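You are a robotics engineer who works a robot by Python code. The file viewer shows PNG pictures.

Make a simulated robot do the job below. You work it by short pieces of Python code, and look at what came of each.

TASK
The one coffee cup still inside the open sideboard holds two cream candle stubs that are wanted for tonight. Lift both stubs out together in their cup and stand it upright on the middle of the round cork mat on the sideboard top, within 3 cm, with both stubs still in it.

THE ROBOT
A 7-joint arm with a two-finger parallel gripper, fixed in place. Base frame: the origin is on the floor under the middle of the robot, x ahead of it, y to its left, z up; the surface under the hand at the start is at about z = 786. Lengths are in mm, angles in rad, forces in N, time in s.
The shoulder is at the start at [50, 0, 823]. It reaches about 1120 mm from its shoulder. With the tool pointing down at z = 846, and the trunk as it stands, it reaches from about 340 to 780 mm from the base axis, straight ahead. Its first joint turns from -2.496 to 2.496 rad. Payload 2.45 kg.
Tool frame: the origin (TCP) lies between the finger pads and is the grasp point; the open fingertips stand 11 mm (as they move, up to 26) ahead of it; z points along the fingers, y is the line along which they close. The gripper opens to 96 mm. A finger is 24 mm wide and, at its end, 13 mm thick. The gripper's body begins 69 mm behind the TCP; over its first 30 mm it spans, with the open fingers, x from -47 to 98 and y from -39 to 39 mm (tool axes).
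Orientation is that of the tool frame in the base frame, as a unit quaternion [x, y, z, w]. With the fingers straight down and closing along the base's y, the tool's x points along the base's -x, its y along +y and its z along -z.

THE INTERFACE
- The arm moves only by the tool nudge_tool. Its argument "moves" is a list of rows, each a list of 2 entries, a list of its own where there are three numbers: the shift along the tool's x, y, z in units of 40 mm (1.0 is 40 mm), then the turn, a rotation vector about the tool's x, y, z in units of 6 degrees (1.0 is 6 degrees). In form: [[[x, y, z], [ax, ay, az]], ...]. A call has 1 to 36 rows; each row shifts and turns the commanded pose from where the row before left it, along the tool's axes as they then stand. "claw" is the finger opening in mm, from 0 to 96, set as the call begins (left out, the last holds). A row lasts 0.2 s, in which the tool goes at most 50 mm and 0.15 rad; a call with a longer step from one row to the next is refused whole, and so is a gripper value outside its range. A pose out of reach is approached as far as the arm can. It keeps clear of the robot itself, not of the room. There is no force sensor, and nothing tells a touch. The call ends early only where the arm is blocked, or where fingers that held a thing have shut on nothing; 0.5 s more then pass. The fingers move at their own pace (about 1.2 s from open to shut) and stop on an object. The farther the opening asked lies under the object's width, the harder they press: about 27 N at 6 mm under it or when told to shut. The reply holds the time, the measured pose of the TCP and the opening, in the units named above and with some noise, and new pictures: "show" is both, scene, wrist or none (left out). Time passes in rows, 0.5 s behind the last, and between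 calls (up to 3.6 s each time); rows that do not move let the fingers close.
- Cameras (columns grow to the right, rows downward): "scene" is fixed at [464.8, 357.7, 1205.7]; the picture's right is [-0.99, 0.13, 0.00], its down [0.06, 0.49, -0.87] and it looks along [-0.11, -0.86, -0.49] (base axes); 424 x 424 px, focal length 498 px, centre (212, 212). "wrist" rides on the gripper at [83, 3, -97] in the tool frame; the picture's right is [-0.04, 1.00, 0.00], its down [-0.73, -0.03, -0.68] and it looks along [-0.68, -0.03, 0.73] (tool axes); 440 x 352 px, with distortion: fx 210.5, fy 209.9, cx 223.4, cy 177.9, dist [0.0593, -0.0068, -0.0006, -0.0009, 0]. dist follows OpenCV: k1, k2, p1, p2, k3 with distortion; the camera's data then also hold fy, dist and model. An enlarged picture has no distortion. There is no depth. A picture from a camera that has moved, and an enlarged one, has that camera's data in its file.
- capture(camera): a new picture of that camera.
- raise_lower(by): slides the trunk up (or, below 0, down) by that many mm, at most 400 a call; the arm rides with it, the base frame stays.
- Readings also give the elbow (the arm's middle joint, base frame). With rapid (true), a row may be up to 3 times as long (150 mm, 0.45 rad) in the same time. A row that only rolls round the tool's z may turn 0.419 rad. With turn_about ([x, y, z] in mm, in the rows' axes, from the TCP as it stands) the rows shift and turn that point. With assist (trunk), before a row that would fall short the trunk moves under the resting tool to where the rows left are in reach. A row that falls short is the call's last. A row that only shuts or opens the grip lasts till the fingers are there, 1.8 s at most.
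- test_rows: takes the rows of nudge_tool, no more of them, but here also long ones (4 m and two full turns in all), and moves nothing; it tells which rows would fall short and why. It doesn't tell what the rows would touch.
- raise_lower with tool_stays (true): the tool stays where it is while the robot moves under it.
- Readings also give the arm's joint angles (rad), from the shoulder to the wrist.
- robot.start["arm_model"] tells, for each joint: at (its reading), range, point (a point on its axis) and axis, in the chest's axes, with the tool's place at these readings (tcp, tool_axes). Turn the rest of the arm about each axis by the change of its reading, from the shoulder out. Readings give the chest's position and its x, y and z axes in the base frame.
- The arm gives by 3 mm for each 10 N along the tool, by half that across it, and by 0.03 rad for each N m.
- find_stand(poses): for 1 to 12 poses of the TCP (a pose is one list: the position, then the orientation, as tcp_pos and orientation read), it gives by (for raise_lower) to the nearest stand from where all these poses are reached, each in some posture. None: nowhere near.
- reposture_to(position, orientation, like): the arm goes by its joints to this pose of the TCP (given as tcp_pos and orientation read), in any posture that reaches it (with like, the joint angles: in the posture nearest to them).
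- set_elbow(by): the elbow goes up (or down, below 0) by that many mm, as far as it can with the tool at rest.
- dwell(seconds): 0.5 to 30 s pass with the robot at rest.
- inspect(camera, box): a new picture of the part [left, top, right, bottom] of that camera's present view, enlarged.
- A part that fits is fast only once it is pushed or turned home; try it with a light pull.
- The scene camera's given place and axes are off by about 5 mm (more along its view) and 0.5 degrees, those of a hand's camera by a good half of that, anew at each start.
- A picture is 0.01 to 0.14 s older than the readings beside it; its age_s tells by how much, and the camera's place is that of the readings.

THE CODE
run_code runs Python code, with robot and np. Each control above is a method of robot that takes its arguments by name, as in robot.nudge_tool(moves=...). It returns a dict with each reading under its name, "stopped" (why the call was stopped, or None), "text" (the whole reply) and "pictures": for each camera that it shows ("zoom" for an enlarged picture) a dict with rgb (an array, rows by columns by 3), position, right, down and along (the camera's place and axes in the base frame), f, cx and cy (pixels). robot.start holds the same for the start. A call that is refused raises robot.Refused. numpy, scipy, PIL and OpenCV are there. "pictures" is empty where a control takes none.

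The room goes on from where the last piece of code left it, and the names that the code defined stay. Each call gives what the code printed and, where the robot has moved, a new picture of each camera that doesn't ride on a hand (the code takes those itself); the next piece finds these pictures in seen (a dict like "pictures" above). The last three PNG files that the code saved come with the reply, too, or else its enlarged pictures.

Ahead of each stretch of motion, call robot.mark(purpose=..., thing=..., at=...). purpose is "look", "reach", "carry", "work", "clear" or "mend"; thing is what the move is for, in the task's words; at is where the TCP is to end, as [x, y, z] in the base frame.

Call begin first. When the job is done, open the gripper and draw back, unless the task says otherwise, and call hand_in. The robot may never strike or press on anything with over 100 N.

Request:
begin()

```text
The code runs in /workdir/runs/start0.
t: 0.0
tcp_pos: [316.2, -403.9, 1068.0]
orientation: [-0.001, 1.0, 0.0, 0.0]
opening: 96.2
joint angles: [0.775, 0.106, 0.141, 0.29, -0.267, 0.548, -0.887]
elbow: [171.9, -224.1, 1361.0]
trunk travel left (down, up): [-483.0, 157.0]
chest position: [-0.7, -0.5, 907.5]
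chest axes: [[1.0, 0.0002, 0.0], [-0.0002, 1.0, 0.0001], [0.0, -0.0001, 1.0]]
at 0 s; pictures: scene
```

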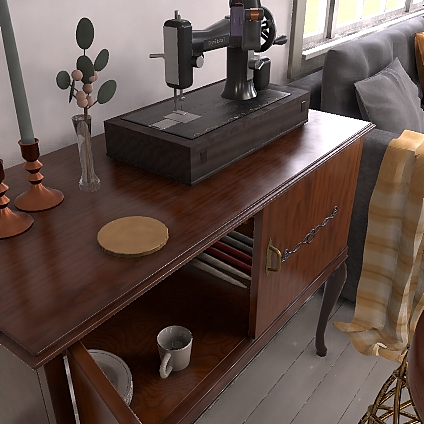

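```python
import json
from PIL import Image
s=robot.start
print({k:v for k,v in s.items() if k!='pictures'})
for k,p in s['pictures'].items(): print(k,{a:b for a,b in p.items() if a!='rgb'})
r=robot.capture(camera='wrist'); print(r['text']); w0=r['pictures']['wrist']; print({a:b for a,b in w0.items() if a!='rgb'})
Image.fromarray(w0['rgb']).resize((880,704)).save('w0.png')
Image.fromarray(s['pictures']['scene']['rgb']).resize((1272,1272),Image.LANCZOS).save('s0.png')
r=robot.inspect(camera='scene',box=[135,310,215,390]); z1=r['pictures']['zoom'];print({a:b for a,b in z1.items() if a!='rgb'}, z1['rgb'].shape)
Image.fromarray(z1['rgb']).resize((848,848),Image.LANCZOS).save('z1.png')
```

```text
{'stopped': None, 'text': 't: 0.0\ntcp_pos: [316.2, -403.9, 1068.0]\norientation: [-0.001, 1.0, 0.0, 0.0]\nopening: 96.2\njoint angles: [0.775, 0.106, 0.141, 0.29, -0.267, 0.548, -0.887]\nelbow: [171.9, -224.1, 1361.0]\ntrunk travel left (down, up): [-483.0, 157.0]\nchest position: [-0.7, -0.5, 907.5]\nchest axes: [[1.0, 0.0002, 0.0], [-0.0002, 1.0, 0.0001], [0.0, -0.0001, 1.0]]', 't': 0.0, 'tcp_pos': [316.2, -403.9, 1068.0], 'orientation': [-0.001, 1.0, 0.0, 0.0], 'opening': 96.2, 'joint angles': [0.775, 0.106, 0.141, 0.29, -0.267, 0.548, -0.887], 'elbow': [171.9, -224.1, 1361.0], 'trunk travel left (down, up)': [-483.0, 157.0], 'chest position': [-0.7, -0.5, 907.5], 'chest axes': [[1.0, 0.0002, 0.0], [-0.0002, 1.0, 0.0001], [0.0, -0.0001, 1.0]], 'arm_model': {'at': [0.77493, 0.10681, 0.1405, 0.29025, -0.26704, 0.54856, -0.88628], 'range': [[-2.46091, 2.46091], [-0.41888, 0.64577], [-0.62832, 0.62832], [-0.29671, 0.64577], [-2.86234, 2.86234], [-0.68068, 0.68068], [-3.00197, 3.00197]], 'point': [[50.0, 0.0, -84.9], [65.9, -15.5, 137.5], [90.3, -53.0, 269.1], [171.2, -225.2, 452.6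], [215.1, -279.1, 457.8], [316.3, -403.0, 371.2], [316.4, -403.0, 311.2]], 'axis': [[0.0, -0.0001, -1.0], [2.0989, 2.1435, -0.0001], [1.3563, -1.3281, -0.6298], [2.9384, 2.5015, 1.0527], [0.6308, -0.7724, 0.0747], [2.3236, 1.8976, 0.0002], [0.0001, 0.0, -1.0]], 'slides': [False, False, False, False, False, False, False], 'tcp': [316.4, -403.0, 159.6], 'tool_axes': [[-1.0, -0.0003, -0.0001], [-0.0003, 1.0, 0.0], [0.0001, 0.0, -1.0]]}}
scene {'position': array([ 464.8,  357.7, 1205.7]), 'right': array([-0.9919,  0.1272,  0.    ]), 'down': array([ 0.0623,  0.4853, -0.8721]), 'along': array([-0.111 , -0.865 , -0.4893]), 'f': 498.0, 'cx': 212.0, 'cy': 212.0, 'age_s': 0.107}
wrist {'position': array([ 233.8, -399. , 1164.8]), 'right': array([4.000e-02, 9.992e-01, 9.000e-04]), 'down': array([ 0.7333, -0.03  ,  0.6793]), 'along': array([ 0.6787, -0.0265, -0.7339]), 'f': 210.5, 'cx': 223.4, 'cy': 177.9, 'fy': 209.9, 'dist': array([ 0.0593, -0.0068, -0.0006, -0.0009,  0.    ]), 'model': 'radial', 'age_s': 0.023}
taken
{'position': array([ 233.8, -399. , 1164.8]), 'right': array([4.000e-02, 9.992e-01, 9.000e-04]), 'down': array([ 0.7333, -0.03  ,  0.6793]), 'along': array([ 0.6787, -0.0265, -0.7339]), 'f': 210.5, 'cx': 223.4, 'cy': 177.9, 'fy': 209.9, 'dist': array([ 0.0593, -0.0068, -0.0006, -0.0009,  0.    ]), 'model': 'radial', 'age_s': 0.023}
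{'position': array([ 464.8,  357.7, 1205.7]), 'right': array([-0.9919,  0.1272,  0.    ]), 'down': array([ 0.0623,  0.4853, -0.8721]), 'along': array([-0.111 , -0.865 , -0.4893]), 'f': 2639.4, 'cx': 408.1, 'cy': -519.4, 'age_s': 0.107} (424, 424, 3)
at 0 s; pictures: w0.png, s0.png, z1.png
```

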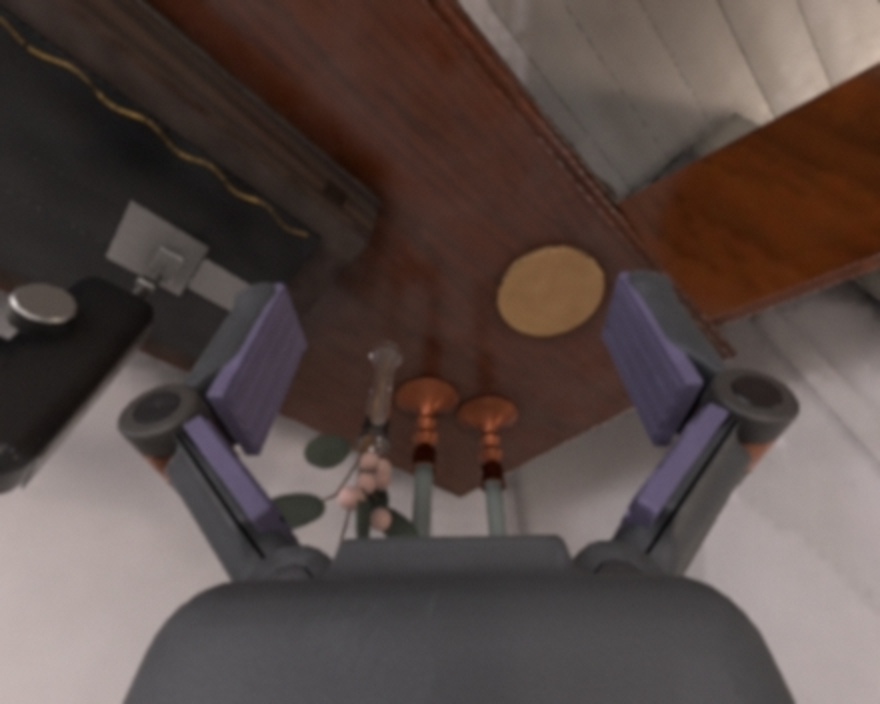

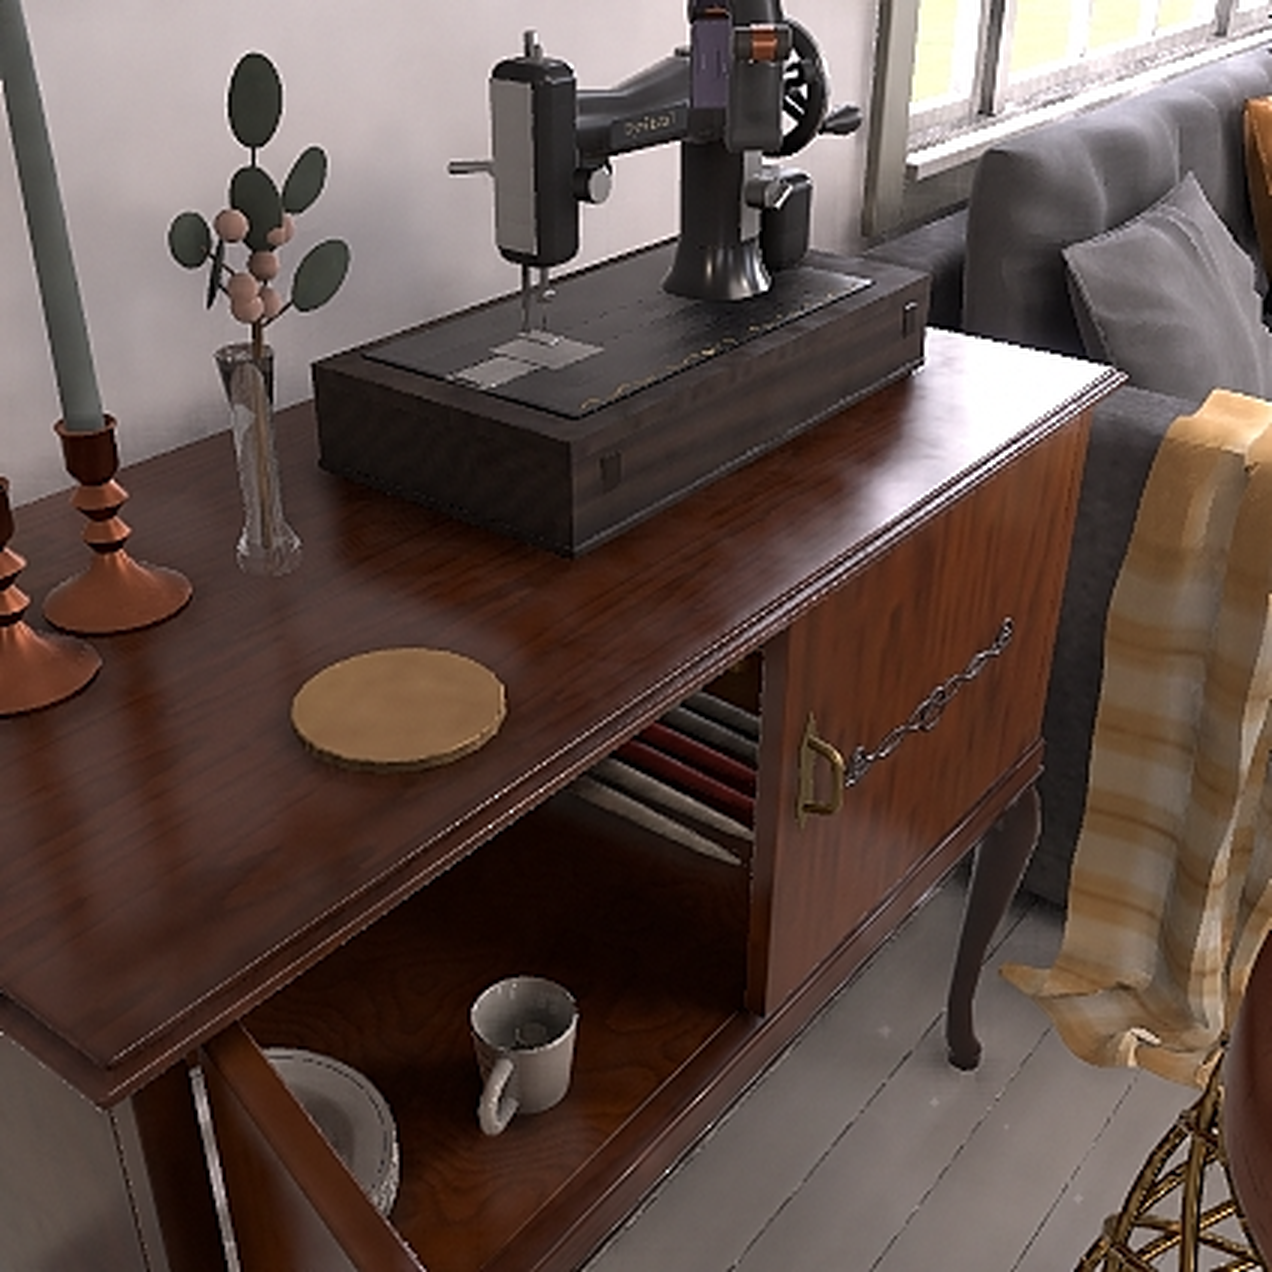

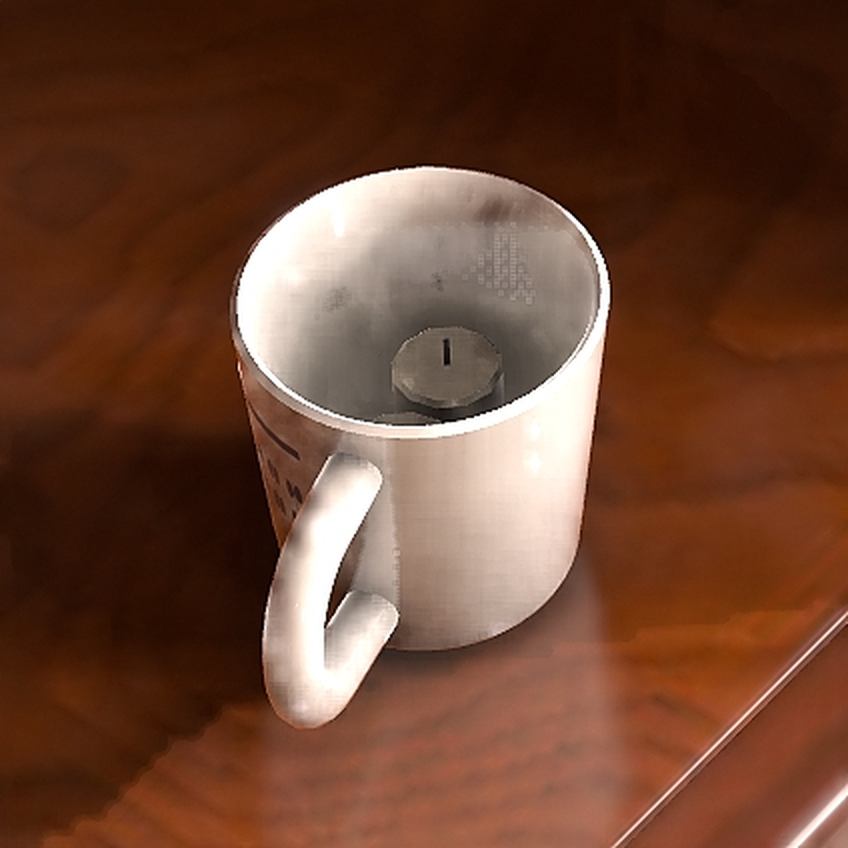

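```python
import cv2
np.set_printoptions(precision=3,suppress=True)
S=s['pictures']['scene']
def ray(p,u,v):
    if 'dist' in p and p.get('dist') is not None:
        K=np.array([[p['f'],0,p['cx']],[0,p['fy'],p['cy']],[0,0,1]])
        x,y=cv2.undistortPoints(np.array([[[u,v]]],float),K,np.array(p['dist']))[0,0]
    else: x,y=(u-p['cx'])/p['f'],(v-p['cy'])/p['f']
    d=x*np.array(p['right'])+y*np.array(p['down'])+np.array(p['along'])
    return np.array(p['position']),d/np.linalg.norm(d)
def onz(p,u,v,z):
    o,d=ray(p,u,v); return o+d*(z-o[2])/d[2]
def proj(p,P):
    q=np.array(P,float)-p['position']; x,y,z=q@p['right'],q@p['down'],q@p['along']
    x/=z;y/=z
    if p.get('dist') is not None:
        k1,k2,p1,p2,k3=p['dist'];r2=x*x+y*y;k=1+k1*r2+k2*r2*r2
        x,y=x*k+2*p1*x*y+p2*(r2+2*x*x),y*k+p1*(r2+2*y*y)+2*p2*x*y
    return np.stack([p['cx']+p['f']*x,p['cy']+p.get('fy',p['f'])*y],-1)
def tri(rs):
    A=np.zeros((3,3));b=np.zeros(3)
    for o,d in rs:
        M=np.eye(3)-np.outer(d,d);A+=M;b+=M@o
    P=np.linalg.solve(A,b)
    return P,[float(np.linalg.norm(np.cross(P-o,d))) for o,d in rs]
print('mat',onz(S,399/3,705/3,792),onz(w0,551/2,290/2,792),tri([ray(S,399/3,705/3),ray(w0,551/2,290/2)]))
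for n,(u,v) in dict(cornerL=(110,1065),cornerR=(1115,370),sew=(574,557),sew2=(320,465),sew3=(925,365),vase=(270,560),c1=(118,597),c2=(25,670)).items(): print(n,onz(S,u/3,v/3,786))
print(onz(w0,725/2,350/2,786),onz(w0,432/2,0,786))
Z={}
for n,b in dict(mat=[90,195,176,281],inside=[40,200,264,424],door=[0,314,140,424]).items():
    Z[n]=robot.inspect(camera='scene',box=b)['pictures']['zoom']; im=Image.fromarray(Z[n]['rgb']); im.resize((im.width*2,im.height*2),Image.LANCZOS).save(n+'.png')
    print(n,im.size,Z[n]['f'],Z[n]['cx'],Z[n]['cy'])
```

```text
mat [ 503.255 -316.282  792.   ] [ 488.751 -299.365  792.   ] (array([ 495.744, -301.396,  795.766]), [8.189487081533398, 8.189487081533436])
cornerL [610.112 -79.423 786.   ]
cornerR [ -88.194 -786.486  786.   ]
sew [ 395.544 -490.763  786.   ]
sew2 [ 563.581 -663.261  786.   ]
sew3 [  66.564 -819.136  786.   ]
vase [ 586.32  -510.919  786.   ]
c1 [ 672.867 -471.537  786.   ]
c2 [ 708.86  -389.115  786.   ]
[588.365 -82.605 786.   ] [ 256.927 -409.372  786.   ]
mat (424, 424) 2455.2 601.5 83.8
inside (424, 424) 942.6 325.6 22.7
door (424, 424) 1508.2 642.1 -218.1
at 0 s; pictures: mat.png, inside.png, door.png
```

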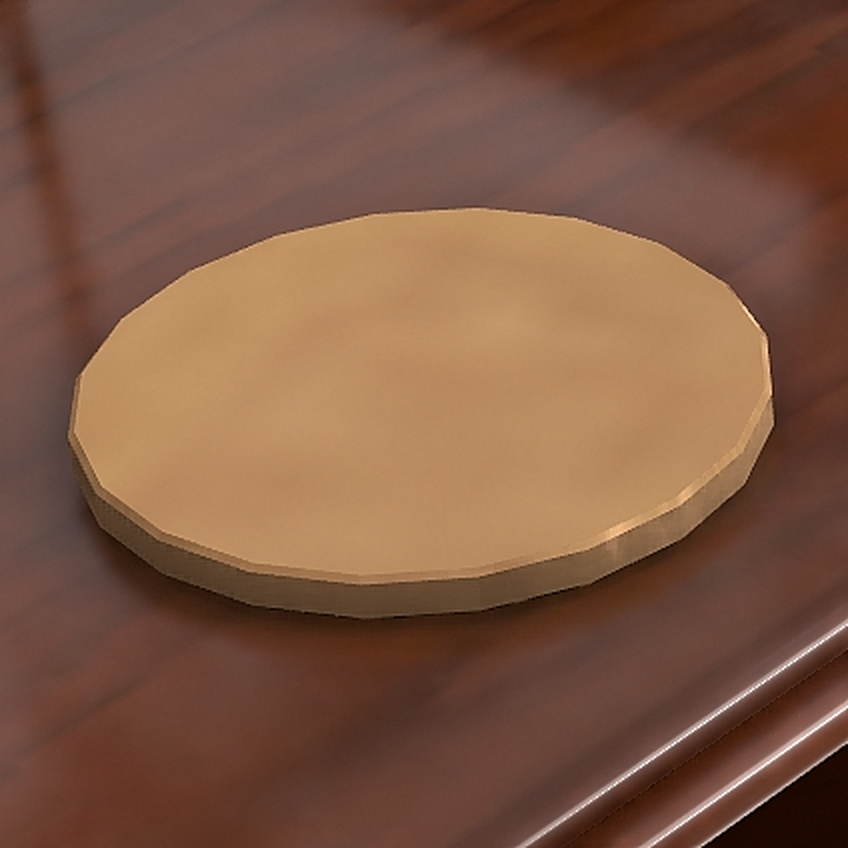

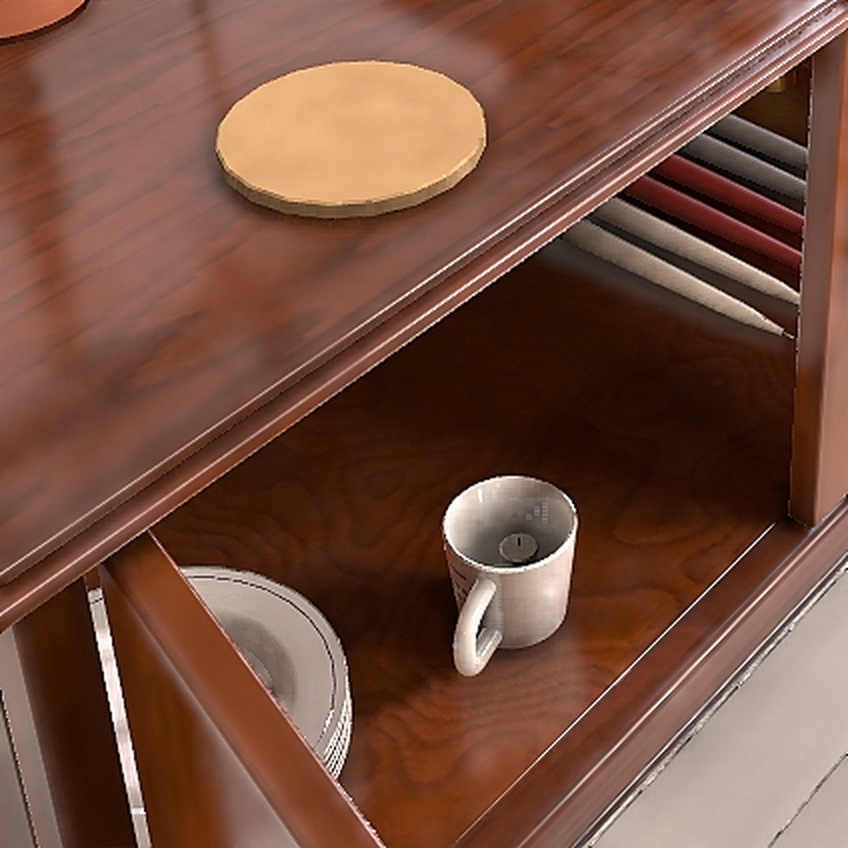

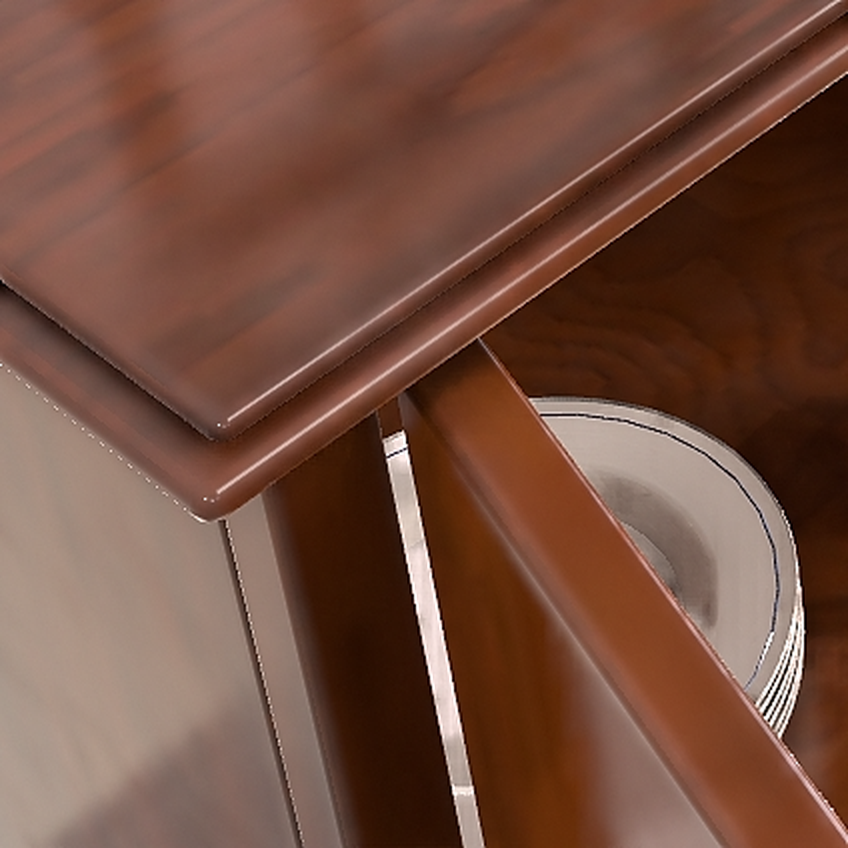

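```python
A=np.array([0.711,-0.703,0]);A/=np.linalg.norm(A);B=np.array([-A[1],A[0],0]);UP=np.array([0,0,1.])
def loc(P): P=np.array(P);return np.array([P@A,P@B,P[2]])
def ona(p,u,v,a):
    o,d=ray(p,u,v); return o+d*(a-o@A)/(d@A)
I=Z['inside']
for a in (485,495,505,515):
    print(a,'door bottom front',loc(ona(I,816/2,527/2,a)),'door top',loc(ona(I,845/2,40/2,a)))
for z in (400,420,440,460,480):
    print(z,'shelf edge',loc(onz(I,780/2,521/2,z)),loc(onz(I,456/2,843/2,z)),'doorb',loc(onz(I,816/2,527/2,z)),loc(onz(I,790/2,518/2,z)),'cup base',loc(onz(z1,430/2,540/2,z)),'plate',loc(onz(I,350/2,730/2,z+30)))
print('mat',loc(onz(S,399/3,705/3,792)),loc(onz(w0,551/2,290/2,792)))
print('open door top', [loc(onz(Z['door'],u/2,v/2,765)) for u,v in ((482,340),(848,820),(410,392),(725,845))])
print('open door top wrist', [loc(onz(w0,u/2,v/2,765)) for u,v in ((710,322),(880,257),(880,272))])
for n,b in dict(wmat=[225,90,335,200],wdoor=[264,0,440,200]).items():
    Z[n]=robot.inspect(camera='wrist',box=b)['pictures']['zoom']; im=Image.fromarray(Z[n]['rgb']); im.resize((im.width*2,im.height*2),Image.LANCZOS).save(n+'.png')
    print(n,im.size,{a:b for a,b in Z[n].items() if a!='rgb'})
n='grip';Z[n]=robot.inspect(camera='scene',box=[210,0,290,80])['pictures']['zoom']; im=Image.fromarray(Z[n]['rgb']); im.resize((im.width*2,im.height*2),Image.LANCZOS).save(n+'.png')
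print(proj(Z[n],[[316.2,-403.9+48,1057],[316.2,-403.9-48,1057],[316.2,-403.9+61,1057]])*2)
```

```text
485 door bottom front [ 485.    -102.863  452.691] door top [ 485.    -103.921  764.945]
495 door bottom front [ 495.    -119.711  434.144] door top [ 495.    -120.796  754.088]
505 door bottom front [ 505.    -136.56   415.596] door top [ 505.    -137.671  743.231]
515 door bottom front [ 515.    -153.409  397.048] door top [ 515.    -154.546  732.375]
400 shelf edge [ 533.421 -141.831  400.   ] [535.176 143.928 400.   ] doorb [ 513.408 -150.727  400.   ] [ 530.051 -147.617  400.   ] cup base [614.546   9.291 400.   ] plate [606.81  143.316 430.   ]
420 shelf edge [ 522.141 -123.885  420.   ] [523.853 154.781 420.   ] doorb [ 502.625 -132.559  420.   ] [ 518.855 -129.527  420.   ] cup base [601.253  23.487 420.   ] plate [593.202 154.605 450.   ]
440 shelf edge [ 510.862 -105.938  440.   ] [512.53  165.635 440.   ] doorb [ 491.843 -114.391  440.   ] [ 507.659 -111.436  440.   ] cup base [587.959  37.682 440.   ] plate [579.594 165.894 470.   ]
460 shelf edge [499.582 -87.991 460.   ] [501.206 176.488 460.   ] doorb [481.06  -96.224 460.   ] [496.463 -93.346 460.   ] cup base [574.666  51.878 460.   ] plate [565.986 177.183 490.   ]
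480 shelf edge [488.302 -70.044 480.   ] [489.883 187.341 480.   ] doorb [470.277 -78.056 480.   ] [485.267 -75.255 480.   ] cup base [561.372  66.074 480.   ] plate [552.378 188.472 510.   ]
mat [580.239 128.93  792.   ] [558.031 130.761 792.   ]
open door top [array([489.152, 314.624, 765.   ]), array([348.109, 351.933, 765.   ]), array([489.068, 332.938, 765.   ]), array([361.198, 368.2  , 765.   ])]
open door top wrist [array([469.882, 323.843, 765.   ]), array([320.184, 364.89 , 765.   ]), array([325.148, 385.78 , 765.   ])]
wmat (440, 351) {'position': array([ 233.8, -399. , 1164.8]), 'right': array([0.04 , 0.999, 0.001]), 'down': array([ 0.733, -0.03 ,  0.679]), 'along': array([ 0.679, -0.026, -0.734]), 'f': 674.8, 'cx': 41.2, 'cy': 279.6, 'age_s': 0.023}
wdoor (440, 351) {'position': array([ 233.8, -399. , 1164.8]), 'right': array([0.04 , 0.999, 0.001]), 'down': array([ 0.733, -0.03 ,  0.679]), 'along': array([ 0.679, -0.026, -0.734]), 'f': 380.9, 'cx': 49.1, 'cy': 310.5, 'age_s': 0.023}
[[444.289 559.471]
 [318.15  425.492]
 [463.686 580.074]]
at 0 s; pictures: wmat.png, wdoor.png, grip.png
```

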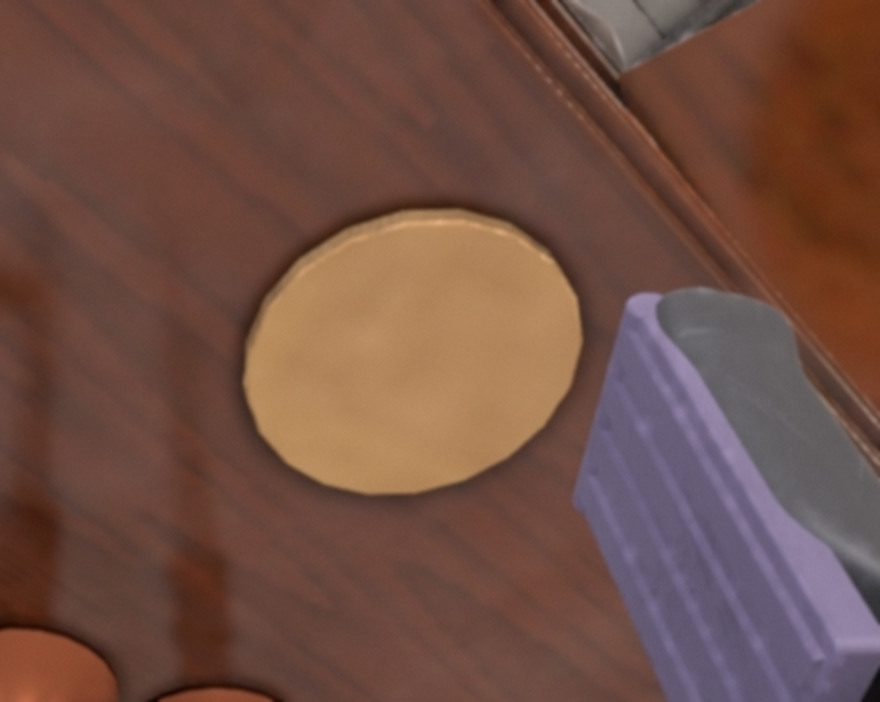

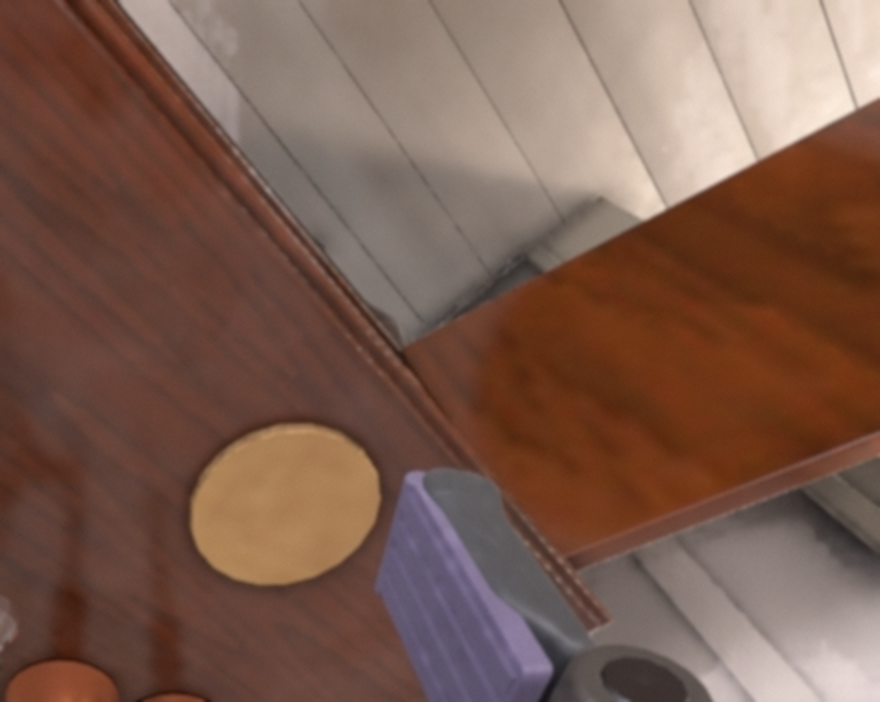

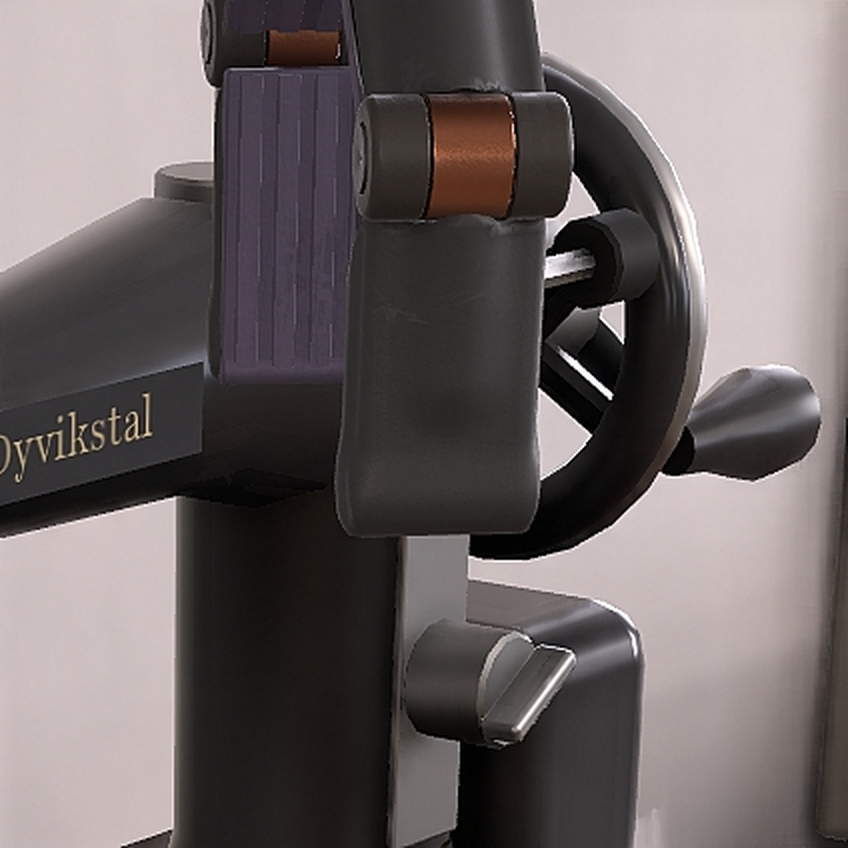

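```python
from scipy.spatial.transform import Rotation as Rot, Slerp
from scipy.optimize import least_squares
G=Z['grip']
d_obs=ray(G,440/2,535/2)[1]+ray(G,293/2,382/2)[1]; d_true=ray(G,463/2,579/2)[1]+ray(G,318/2,425/2)[1]
d_obs/=np.linalg.norm(d_obs);d_true/=np.linalg.norm(d_true)
Rc=Rot.from_rotvec(np.cross(d_obs,d_true))
def fix(p):
    q=dict(p)
    for k in('right','down','along'): q[k]=Rc.apply(p[k])
    return q
Sf=fix(S);zf=fix(z1);If=fix(I);Mf=fix(Z['mat'])
def circ(P):
    P=np.array(P);r=least_squares(lambda x:np.hypot(P[:,0]-x[0],P[:,1]-x[1])-x[2],[*P[:,:2].mean(0),40]);return r.x,np.abs(r.fun).max()
mpts=[(70,435),(78,376),(120,319),(188,271),(275,236),(373,214),(478,208),(577,218),(662,244),(730,285),(768,337),(773,395),(745,453),(684,507),(593,550),(482,577),(362,584),(250,571),(158,540),(95,493)]
wpts=[(245,380),(262,325),(300,265),(370,228),(450,218),(520,235),(565,280),(582,340),(565,395),(510,455),(420,492),(340,488),(280,455)]
for z in (786,792,798): print(z,circ([onz(Mf,u/2,v/2,z) for u,v in mpts]),circ([onz(Z['wmat'],u/2,v/2,z) for u,v in wpts]))
print('corners',loc(onz(Sf,110/3,1065/3,786)),loc(onz(Sf,1115/3,370/3,786)),loc(onz(Sf,103/3,1100/3,775)),loc(onz(Sf,1128/3,377/3,775)))
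for a in (475,485,495): print(a,'door bottom front',loc(ona(If,816/2,527/2,a)),'door top',loc(ona(If,845/2,40/2,a)))
rim=[(231,310),(245,255),(290,207),(350,177),(430,166),(510,180),(575,220),(605,265),(610,300),(595,355),(545,402),(480,430),(410,438),(330,425),(270,390),(240,350)]
for z in (510,530,550):
    c,e=circ([onz(zf,u/2,v/2,z) for u,v in rim]);print(z,c,e,loc([c[0],c[1],z]))
    def oncyl(u,v,r):
        o,d=ray(zf,u/2,v/2);oo=o[:2]-c[:2];a_=d[:2]@d[:2];b_=oo@d[:2];t=(-b_-np.sqrt(b_*b_-a_*(oo@oo-r*r)))/a_;P=o+t*d
        return P,np.degrees(np.arctan2(P[1]-c[1],P[0]-c[0]))
    print('  bottom',oncyl(440,650,c[2]-1),'h top',oncyl(356,470,c[2]),'h bot',oncyl(372,610,c[2]))
    for u,v in((580,560),(598,400),(272,520)):
        o,d=ray(zf,u/2,v/2);print('  side r',np.cross(np.r_[c[:2]-o[:2],0],np.r_[d[:2],0])[2]/np.linalg.norm(d[:2]))
```

```text
786 (array([ 500.526, -317.921,   56.205]), np.float64(0.6591555033536167)) (array([ 500.181, -298.025,   55.939]), np.float64(1.394343956856929))
792 (array([ 500.015, -308.263,   55.402]), np.float64(0.6497322653571516)) (array([ 495.962, -299.625,   55.053]), np.float64(1.3722582558579717))
798 (array([ 499.504, -298.604,   54.598]), np.float64(0.6403090269838287)) (array([ 491.742, -301.224,   54.167]), np.float64(1.350172554208612))
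corners [483.735 374.58  786.   ] [ 474.65  -596.222  786.   ] [481.461 381.598 775.   ] [ 469.822 -617.086  775.   ]
475 door bottom front [475.    -94.679 453.282] door top [475.    -94.971 764.538]
485 door bottom front [ 485.    -111.746  434.281] door top [ 485.    -112.046  753.397]
495 door bottom front [ 495.    -128.813  415.279] door top [ 495.    -129.121  742.256]
510 [ 441.609 -367.722   34.998] 0.6576515541014984 [572.569  49.007 510.   ]
  bottom (array([ 442.37 , -333.732,  455.545]), np.float64(88.71584593265648)) h top (array([ 455.732, -335.7  ,  500.838]), np.float64(66.199678944082)) h bot (array([ 454.335, -335.119,  466.051]), np.float64(68.677298580981))
  side r -27.796895338790726
  side r -32.06437620317107
  side r 29.972517625818664
530 [ 442.275 -346.867   33.992] 0.6387453714022229 [558.381  64.306 530.   ]
  bottom (array([ 443.014, -313.884,  477.079]), np.float64(88.716345959849)) h top (array([ 455.993, -315.766,  521.101]), np.float64(66.19967894366603)) h bot (array([ 454.635, -315.202,  487.315]), np.float64(68.67729858057251))
  side r -26.997789536085595
  side r -31.142588759976334
  side r 29.110866982776596
550 [ 442.942 -326.013   32.986] 0.6198391886610253 [544.192  79.604 550.   ]
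  bottom (array([ 443.658, -294.035,  498.614]), np.float64(88.71687744400096)) h top (array([ 456.253, -295.832,  541.365]), np.float64(66.19967894306048)) h bot (array([ 454.936, -295.285,  508.578]), np.float64(68.67729857997632))
  side r -26.1986837332961
  side r -30.220801316697713
  side r 28.249216339824777
at 0 s; pictures: none, as the robot has not moved
```

```python
rng=np.array(s['arm_model']['range'])
def fk(q,cz):
    R=Rot.from_rotvec([0,0,-q[0]]).as_matrix();p=np.array([49.3,-0.5,cz]);pts=[p.copy()]
    def step(ax,ang,L):
        nonlocal R,p
        R=R@Rot.from_rotvec(np.array(ax,float)*ang).as_matrix();p=p+R[:,2]*L;pts.append(p.copy())
    for i in range(3):step([0,1,0],q[1],70)
    for i in range(2):step([1,0,0],q[2],70)
    for i in range(4):step([0,1,0],q[3],70)
    step([0,0,1],q[4],60)
    for L in (70,70,60):step([0,1,0],q[5],L)
    step([0,0,1],q[6],151.6)
    return p,R,np.array(pts)
p,R,pts=fk(s['arm_model']['at'],0);print(p,R,pts,sep='\n')
def ori(head,pitch,flip=False):
    h,t=np.radians([head,pitch]);z=np.array([np.cos(h)*np.cos(t),np.sin(h)*np.cos(t),-np.sin(t)]);y=np.array([-np.sin(h),np.cos(h),0])*(-1 if flip else 1)
    return Rot.from_matrix(np.c_[np.cross(y,z),y,z])
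def W(a,b,z): return a*A+b*B+z*UP
for flip,pt in((False,45),(True,30),(True,20)):
    Q=list(ori(-83,pt,flip).as_quat())
    print(robot.find_stand(poses=[[441,-378,480]+Q,[496,-301,840]+Q])['text'])
```

```text
[ 315.421 -403.635  160.83 ]
[[-1. -0. -0.]
 [-0.  1.  0.]
 [ 0.  0. -1.]]
[[  49.3     -0.5      0.   ]
 [  54.632   -5.721   69.601]
 [  65.234  -16.104  138.01 ]
 [  80.987  -31.531  204.447]
 [  89.726  -53.809  270.229]
 [  91.279  -82.5    334.061]
 [ 106.352 -123.293  388.912]
 [ 133.683 -172.778  430.195]
 [ 170.987 -226.813  454.455]
 [ 215.143 -280.879  459.665]
 [ 252.991 -327.222  464.13 ]
 [ 292.388 -375.457  432.173]
 [ 315.465 -403.708  372.43 ]
 [ 315.453 -403.688  312.43 ]
 [ 315.421 -403.635  160.83 ]]
by: 0.0
by: 0.0
by: 0.0
at 0 s; pictures: scene
```

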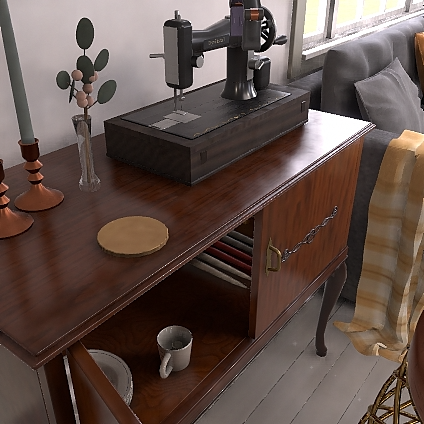

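```python
def ik(P,Rt,cz,q0,q3=None):
    def f(q):
        p,R,_=fk(q,cz);e=np.r_[(p-P),300*Rot.from_matrix(Rt.as_matrix().T@R).as_rotvec(),1.0*(q-q0)]
        if q3 is not None:e=np.r_[e,300*(q[2]-q3)]
        return e
    r=least_squares(f,np.clip(q0,rng[:,0]+1e-4,rng[:,1]-1e-4),bounds=(rng[:,0],rng[:,1]));return r.x,np.linalg.norm(r.fun[:6])
def boxd(P,lo,hi): return np.linalg.norm(np.maximum(0,np.maximum(np.array(lo)-P,P-np.array(hi))),axis=1)
def clear(q,cz):
    pts=fk(q,cz)[2][:-1];P=np.concatenate([np.linspace(pts[i],pts[i+1],5) for i in range(len(pts)-1)]);L=np.c_[P@A,P@B,P[:,2]]
    top=boxd(L,[470,-620,755],[900,385,786]).min();cd=boxd(L,[480,-600,420],[505,-100,770]).min()
    t=np.array([-0.966,0.259]);n=np.array([0.259,0.966]);D=np.c_[(L[:,:2]-[480,318])@t,(L[:,:2]-[480,318])@n,L[:,2]]
    return np.round([top,cd,boxd(D,[0,0,420],[460,20,770]).min()])
q0=np.array(s['arm_model']['at'])
for flip,pt in((False,45),(False,40),(True,25),(True,10)):
  for cz in (907,707,507,430):
    for q3 in(-0.3,0,0.3):
        g=np.array([0.6,0.2,q3,0.5,0,-0.3,2.9 if flip else 0])
        best=None
        for g5 in(-1,0,1):
          for g7 in((2.5,-2.5) if flip else (0,)):
            g[4]=g5;g[6]=g7
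            q,e=ik(np.array([441,-378,495]),ori(-83,pt,flip),cz,g.copy(),q3)
            if best is None or e<best[1]-.1:best=(q,e)
        q,e=best
        print(flip,pt,cz,q,round(e,1),clear(q,cz))
```

```text
False 45 907 [ 0.705  0.476 -0.3    0.449  1.201 -0.247  0.185] 0.0 [ 44. 208. 150.]
False 45 907 [ 0.446  0.475  0.     0.464  0.898 -0.289  0.154] 0.0 [ 38. 208. 155.]
False 45 907 [ 0.196  0.471  0.3    0.454  0.664 -0.31  -0.   ] 0.0 [ 40. 208. 165.]
False 45 707 [ 0.563  0.284 -0.3    0.545  1.233 -0.138  0.156] 0.0 [ 58. 208. 143.]
False 45 707 [ 0.449  0.283  0.     0.552  1.075 -0.248 -0.103] 0.0 [ 49. 208. 165.]
False 45 707 [ 0.349  0.271  0.3    0.553  0.873 -0.349 -0.386] 0.0 [ 49. 208. 178.]
False 45 507 [ 0.582  0.122 -0.3    0.533 -0.593  0.099  1.747] 0.0 [ 78. 208. 163.]
False 45 507 [ 0.45   0.124  0.     0.539  1.726 -0.215 -0.933] 0.0 [ 72. 208. 177.]
False 45 507 [ 0.327  0.108  0.3    0.538  1.352 -0.352 -0.972] 0.0 [ 71. 208. 184.]
False 45 430 [ 0.631  0.078 -0.3    0.499 -0.226  0.155  1.283] 0.0 [ 84. 208. 170.]
False 45 430 [ 0.449  0.083 -0.     0.508 -1.121  0.241  1.832] 0.0 [ 80. 208. 179.]
False 45 430 [ 0.274  0.064  0.3    0.504  1.539 -0.374 -1.225] 0.0 [ 80. 208. 185.]
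False 40 907 [ 0.676  0.491 -0.3    0.447  1.241 -0.285  0.192] 0.0 [ 56. 213. 140.]
False 40 907 [ 0.407  0.49   0.     0.462  0.931 -0.323  0.182] 0.0 [ 47. 213. 144.]
False 40 907 [ 0.147  0.486  0.3    0.451  0.678 -0.341  0.052] 0.0 [ 50. 213. 155.]
False 40 707 [ 0.519  0.298 -0.3    0.551  1.254 -0.177  0.201] 0.0 [ 74. 213. 129.]
False 40 707 [ 0.41   0.295  0.     0.559  1.055 -0.287 -0.025] 0.0 [ 63. 213. 155.]
False 40 707 [ 0.32   0.282  0.3    0.561  0.824 -0.388 -0.301] 0.0 [ 62. 213. 171.]
False 40 507 [ 0.526  0.128 -0.3    0.549  2.142 -0.107 -0.945] 0.1 [ 96. 213. 155.]
False 40 507 [ 0.413  0.128  0.     0.555  1.564 -0.24  -0.736] 0.0 [ 89. 213. 170.]
False 40 507 [ 0.312  0.112  0.3    0.555  1.239 -0.378 -0.844] 0.0 [ 88. 213. 178.]
False 40 430 [ 0.571  0.08  -0.3    0.518 -0.511  0.14   1.597] 0.0 [103. 213. 163.]
False 40 430 [ 0.413  0.083  0.     0.526  1.838 -0.251 -1.104] 0.0 [ 98. 213. 173.]
False 40 430 [ 0.264  0.064  0.3    0.525  1.418 -0.391 -1.095] 0.0 [ 98. 213. 178.]
True 25 907 [ 0.632  0.548 -0.3    0.42   1.351 -0.402 -2.969] 0.0 [ 74. 227. 117.]
True 25 907 [ 0.301  0.544  0.     0.435  1.063 -0.413 -2.918] 0.0 [ 65. 227. 110.]
True 25 907 [-0.026  0.547  0.3    0.421  0.808 -0.406 -2.975] 0.0 [ 73. 227. 118.]
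True 25 707 [ 0.42   0.35  -0.3    0.553  1.392 -0.29  -2.878] 0.0 [108. 227.  87.]
True 25 707 [ 0.304  0.344 -0.001  0.562  1.09  -0.399 -3.002] 0.7 [ 79. 226. 122.]
True 25 707 [ 0.215  0.325  0.31   0.565  0.77  -0.495  3.002] 5.0 [ 68. 227. 151.]
True 25 507 [ 0.383  0.163 -0.3    0.585  1.596 -0.198  2.908] 0.0 [149. 227. 123.]
True 25 507 [ 0.312  0.155  0.     0.589  1.298 -0.341  2.803] 0.0 [132. 227. 153.]
True 25 507 [ 0.264  0.138  0.3    0.596  1.    -0.478  2.596] 0.0 [125. 227. 163.]
True 25 430 [ 0.412  0.104 -0.3    0.566  1.848 -0.181  2.503] 0.0 [159. 227. 143.]
True 25 430 [ 0.314  0.098  0.     0.572  1.449 -0.325  2.522] 0.0 [149. 227. 157.]
True 25 430 [ 0.236  0.08   0.3    0.576  1.126 -0.467  2.373] 0.0 [147. 227. 166.]
True 10 907 [ 0.644  0.614 -0.295  0.376  1.37  -0.524 -3.002] 4.8 [ 83. 233. 115.]
True 10 907 [ 0.224  0.61   0.     0.383  1.196 -0.491 -2.934] 0.0 [ 84. 235.  88.]
True 10 907 [-0.228  0.633  0.3    0.354  1.047 -0.431 -2.945] 0.0 [113. 235.  79.]
True 10 707 [ 0.385  0.414 -0.3    0.528  1.54  -0.403 -2.867] 0.0 [117. 235.  61.]
True 10 707 [ 0.223  0.408  0.     0.54   1.195 -0.494 -2.913] 0.0 [ 80. 235.  84.]
True 10 707 [ 0.105  0.4    0.273  0.552  0.846 -0.588 -3.002] 14.5 [ 68. 233. 129.]
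True 10 507 [ 0.287  0.222 -0.306  0.614  1.472 -0.314 -3.002] 13.1 [187. 227.  90.]
True 10 507 [ 0.232  0.204  0.006  0.6    1.244 -0.451  3.002] 5.8 [139. 237. 129.]
True 10 507 [ 0.214  0.186  0.3    0.617  0.876 -0.59   2.805] 0.0 [118. 235. 151.]
True 10 430 [ 0.302  0.15  -0.3    0.596  1.593 -0.284  2.93 ] 0.0 [205. 235. 117.]
True 10 430 [ 0.24   0.137  0.     0.601  1.28  -0.431  2.827] 0.0 [173. 235. 145.]
True 10 430 [ 0.211  0.117  0.3    0.612  0.936 -0.57   2.609] 0.0 [154. 235. 156.]
at 0 s; pictures: none, as the robot has not moved
```

```python
def bez(ctrl,n,ease=True):
    ctrl=np.array(ctrl,float);t=np.linspace(0,1,400)[:,None];c=[np.tile(x,(400,1)) for x in ctrl]
    while len(c)>1:c=[(1-t)*c[i]+t*c[i+1] for i in range(len(c)-1)]
    return resample(c[0],n,ease)
def easef(n,ease=True):
    u=np.arange(1,n+1)/n
    return 0.35*u+0.65*(1-np.cos(np.pi*u))/2 if ease else u
def resample(P,n,ease=True):
    L=np.r_[0,np.cumsum(np.linalg.norm(np.diff(P,axis=0),axis=1))];u=easef(n,ease)*L[-1]
    return np.c_[[np.interp(u,L,P[:,i]) for i in range(3)]].T
def rows(p0,R0,Ps,Rs):
    out=[];p=np.array(p0,float);R=R0
    for P,Q in zip(Ps,Rs):
        out.append([(R.inv().apply(P-p)/40).tolist(),(np.degrees((R.inv()*Q).as_rotvec())/6).tolist()]);p=P;R=Q
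    return out
def slerp(R0,R1,n): return Slerp([0,1],Rot.concatenate([R0,R1]))(np.clip(easef(n),0,1))
p0=np.array(s['tcp_pos']);R0=Rot.from_quat(s['orientation']);RG=ori(-83,45)
P1=W(395,140,965)
n=12;Ps=bez([p0,W(440,30,1050),P1],n);Rs=slerp(R0,RG,n)
q=q0.copy()
for P,Q in zip(Ps,Rs):
    q,e=ik(P,Q,907,q);print(loc(P),q,round(e,1),clear(q,907))
print('down',clear(q,507))
for P in list(bez([P1-[0,0,400],[441,-378,485]],4))+list(bez([[441,-378,500],W(395,110,520)],3))+list(bez([W(395,110,520),W(395,130,880)],5))+list(bez([W(395,130,880),[496,-301,835]],4)):
    q,e=ik(P,RG,507,q);print(loc(P),q,round(e,1),clear(q,507))
mv=rows(p0,R0,Ps,Rs);print(robot.test_rows(moves=mv)['text'])
```

```text
[ 502.838  -56.541 1066.292] [ 0.785  0.091  0.132  0.313 -0.25   0.524 -0.813] 0.0 [432. 450. 413.]
[ 493.884  -43.701 1063.194] [ 0.802  0.068  0.115  0.348 -0.22   0.485 -0.705] 0.0 [428. 448. 413.]
[ 482.562  -26.808 1058.272] [ 0.821  0.039  0.084  0.391 -0.172  0.435 -0.572] 0.0 [422. 445. 413.]
[ 469.687   -6.616 1051.177] [ 0.828  0.007  0.037  0.438 -0.101  0.377 -0.423] 0.0 [414. 442. 413.]
[ 456.168   15.847 1041.802] [ 0.801 -0.024 -0.029  0.485 -0.005  0.317 -0.262] 0.0 [404. 440. 413.]
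[ 442.875   39.368 1030.395] [ 0.721 -0.051 -0.115  0.528  0.116  0.263 -0.083] 0.0 [392. 439. 413.]
[ 430.531   62.674 1017.565] [ 0.58  -0.067 -0.218  0.564  0.256  0.224  0.117] 0.0 [380. 441. 413.]
[ 419.659   84.552 1004.205] [ 0.4   -0.067 -0.333  0.589  0.4    0.205  0.333] 0.0 [367. 444. 413.]
[410.576 103.942 991.342] [ 0.228 -0.053 -0.441  0.605  0.529  0.206  0.541] 0.0 [354. 449. 396.]
[403.432 120.002 979.99 ] [ 0.102 -0.033 -0.53   0.612  0.631  0.221  0.72 ] 0.0 [343. 454. 370.]
[398.256 132.134 971.007] [ 0.027 -0.014 -0.595  0.612  0.703  0.24   0.856] 0.0 [334. 459. 351.]
[395. 140. 965.] [-0.011 -0.001 -0.628  0.609  0.723  0.253  0.96 ] 0.0 [327. 462. 338.]
down [179. 350. 126.]
[428.681 121.963 550.385] [ 0.114  0.018 -0.586  0.606  0.707  0.206  0.916] 0.0 [159. 319. 130.]
[487.182  90.635 525.   ] [ 0.335  0.053 -0.531  0.587  0.669  0.142  0.853] 0.0 [128. 268. 133.]
[545.682  59.307 499.615] [ 0.55   0.093 -0.506  0.552  0.63   0.104  0.813] 0.0 [104. 227. 134.]
[579.363  41.271 485.   ] [ 0.673  0.116 -0.509  0.525  0.611  0.094  0.803] 0.0 [ 91. 208. 137.]
[527.895  60.458 505.583] [ 0.492  0.081 -0.497  0.57   0.629  0.102  0.812] 0.0 [112. 230. 138.]
[446.468  90.813 514.417] [ 0.161  0.048 -0.518  0.634  0.686  0.125  0.894] 0.0 [167. 283. 141.]
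[395. 110. 520.] [-0.006  0.006  0.047  0.646 -1.239  0.314  2.437] 2.8 [202. 325. 160.]
[395.    112.641 567.545] [-0.027 -0.03   0.118  0.623 -1.215  0.379  2.281] 0.0 [178. 326. 161.]
[395.    117.291 651.245] [-0.128 -0.071  0.195  0.562 -1.174  0.486  2.049] 0.0 [159. 330. 160.]
[395.    122.709 748.755] [-0.289 -0.087  0.192  0.477 -1.128  0.579  1.816] 0.0 [174. 346. 189.]
[395.    127.359 832.455] [-0.398 -0.074  0.151  0.392 -1.114  0.641  1.603] 0.0 [221. 379. 236.]
[395. 130. 880.] [-0.439 -0.056  0.125  0.337 -1.127  0.672  1.464] 0.0 [257. 405. 270.]
[425.936 130.858 871.779] [-0.395 -0.041  0.153  0.33  -1.171  0.652  1.439] 0.0 [232. 389. 259.]
[479.668 132.348 857.5  ] [-0.331 -0.009  0.192  0.31  -1.234  0.62   1.384] 0.0 [194. 367. 238.]
[533.399 133.837 843.221] [-0.285  0.029  0.224  0.279 -1.277  0.589  1.315] 0.0 [166. 352. 218.]
[564.335 134.695 835.   ] [-0.268  0.055  0.24   0.256 -1.292  0.573  1.266] 0.0 [156. 347. 208.]
every row is in reach
at 0 s; pictures: scene
```

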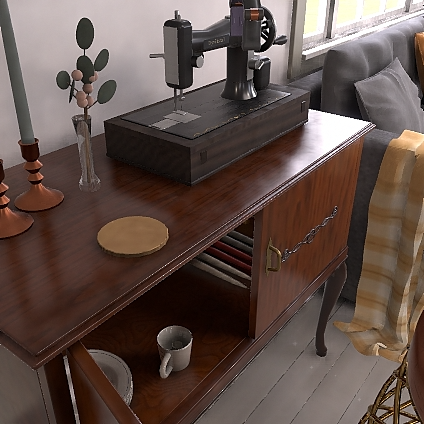

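```python
def st(r):
    print(r['text']);q=np.array(r['joint angles']);print('loc',loc(r['tcp_pos']),'clear',clear(q,r['chest position'][2]))
def save(p,n,k=2):
    im=Image.fromarray(p['rgb']); im.resize((im.width*k,im.height*k),Image.LANCZOS).save(n+'.png')
robot.mark(purpose='reach',thing='coffee cup with the two candle stubs',at=(P1-[0,0,400]).tolist())
r=robot.nudge_tool(moves=mv,claw=96,show='wrist');st(r);w1=r['pictures']['wrist'];save(w1,'w1')
print('lowered clearance',clear(np.array(r['joint angles']),r['chest position'][2]-400))
```

```text
Traceback (most recent call last):
  File "code8", line 6, in <module>
    r=robot.nudge_tool(moves=mv,claw=96,show='wrist');st(r);w1=r['pictures']['wrist'];save(w1,'w1')
Refused: row 4 steps farther than a row can; nothing moved
at 0 s; pictures: scene
```

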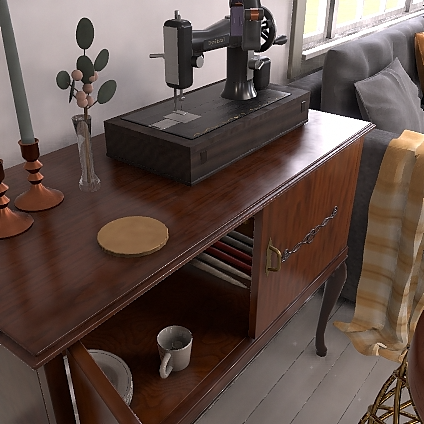

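```python
n=16;Ps=bez([p0,W(440,30,1050),P1],n);Rs=slerp(R0,RG,n);mv=rows(p0,R0,Ps,Rs)
def mx(mv): m=np.array(mv);return np.linalg.norm(m[:,0],axis=1).max()*40,np.radians(np.linalg.norm(m[:,1],axis=1).max()*6)
print(mx(mv))
r=robot.nudge_tool(moves=mv,claw=96,show='wrist');st(r);w1=r['pictures']['wrist'];save(w1,'w1')
print('lowered clearance',clear(np.array(r['joint angles']),r['chest position'][2]-400))
```

```text
(np.float64(22.079374046573935), np.float64(0.1377201762004605))
t: 3.8
tcp_pos: [380.9, -178.0, 964.4]
orientation: [0.614, 0.691, -0.252, 0.287]
opening: 96.2
joint angles: [-0.017, 0.0, -0.579, 0.609, 0.59, 0.239, 1.061]
elbow: [217.6, 163.3, 1228.2]
joints allow a turn about the tool's z of: [1.92, -5.236]
trunk travel left (down, up): [-483.0, 157.0]
chest position: [-0.7, -0.3, 907.0]
chest axes: [[1.0, 0.0, 0.0], [0.0, 1.0, -0.0001], [0.0, 0.0001, 1.0]]
loc [396.007 141.234 964.4  ] clear [328. 463. 338.]
lowered clearance [180. 351. 126.]
at 4 s; pictures: scene, w1.png
```

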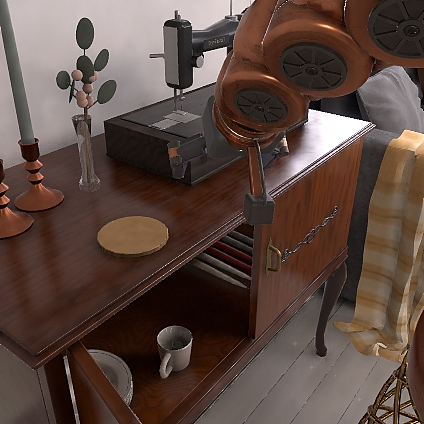

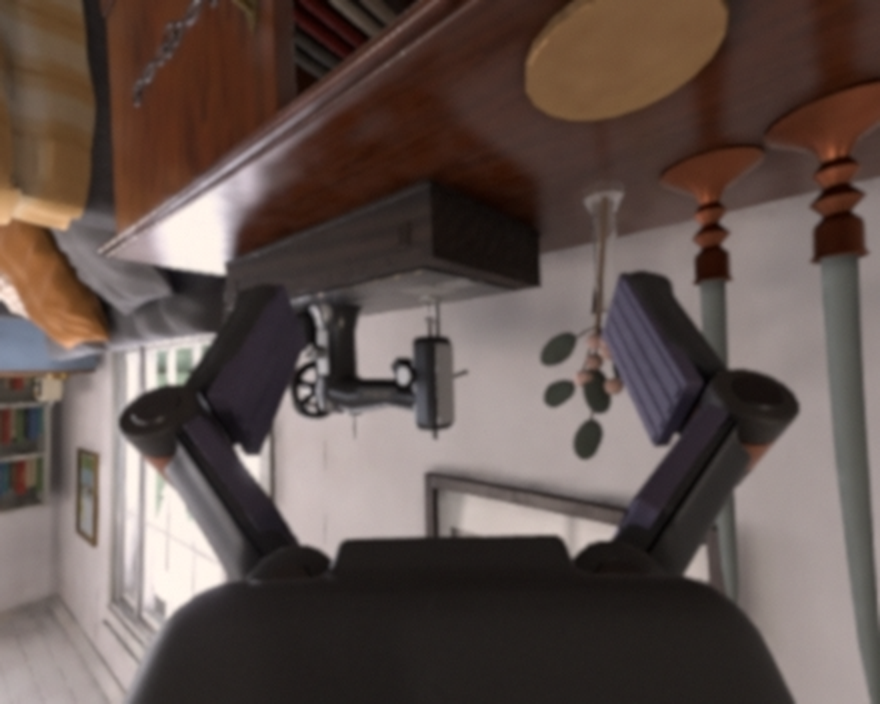

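```python
print([loc(onz(w1,u/2,v/2,775)) for u,v in((418,0),(295,97),(100,250))])
mp1=[(526,75),(540,108),(590,121),(650,105),(700,72),(727,30),(724,2),(545,35)]
for z in (786,792,798):print(z,circ([onz(w1,u/2,v/2,z) for u,v in mp1]))
print('sew corner',tri([ray(Sf,574/3,557/3),ray(w1,430/2,181/2),ray(w0,383/2,207/2)]))
save(robot.inspect(camera='scene',box=[300,290,424,414])['pictures']['zoom'],'zz')
```

```text
[array([465.002,  71.74 , 775.   ]), array([462.915, -47.052, 775.   ]), array([ 464.954, -581.513,  775.   ])]
786 (array([ 505.8  , -303.322,   56.459]), np.float64(1.5451041791542863))
792 (array([ 501.43 , -295.273,   54.659]), np.float64(1.4958185594523599))
798 (array([ 497.06 , -287.225,   52.858]), np.float64(1.4465329389633936))
sew corner (array([ 395.226, -463.299,  788.029]), [3.6315167684492784, 3.662622675902566, 0.5280568033452346])
at 4 s; pictures: zz.png
```

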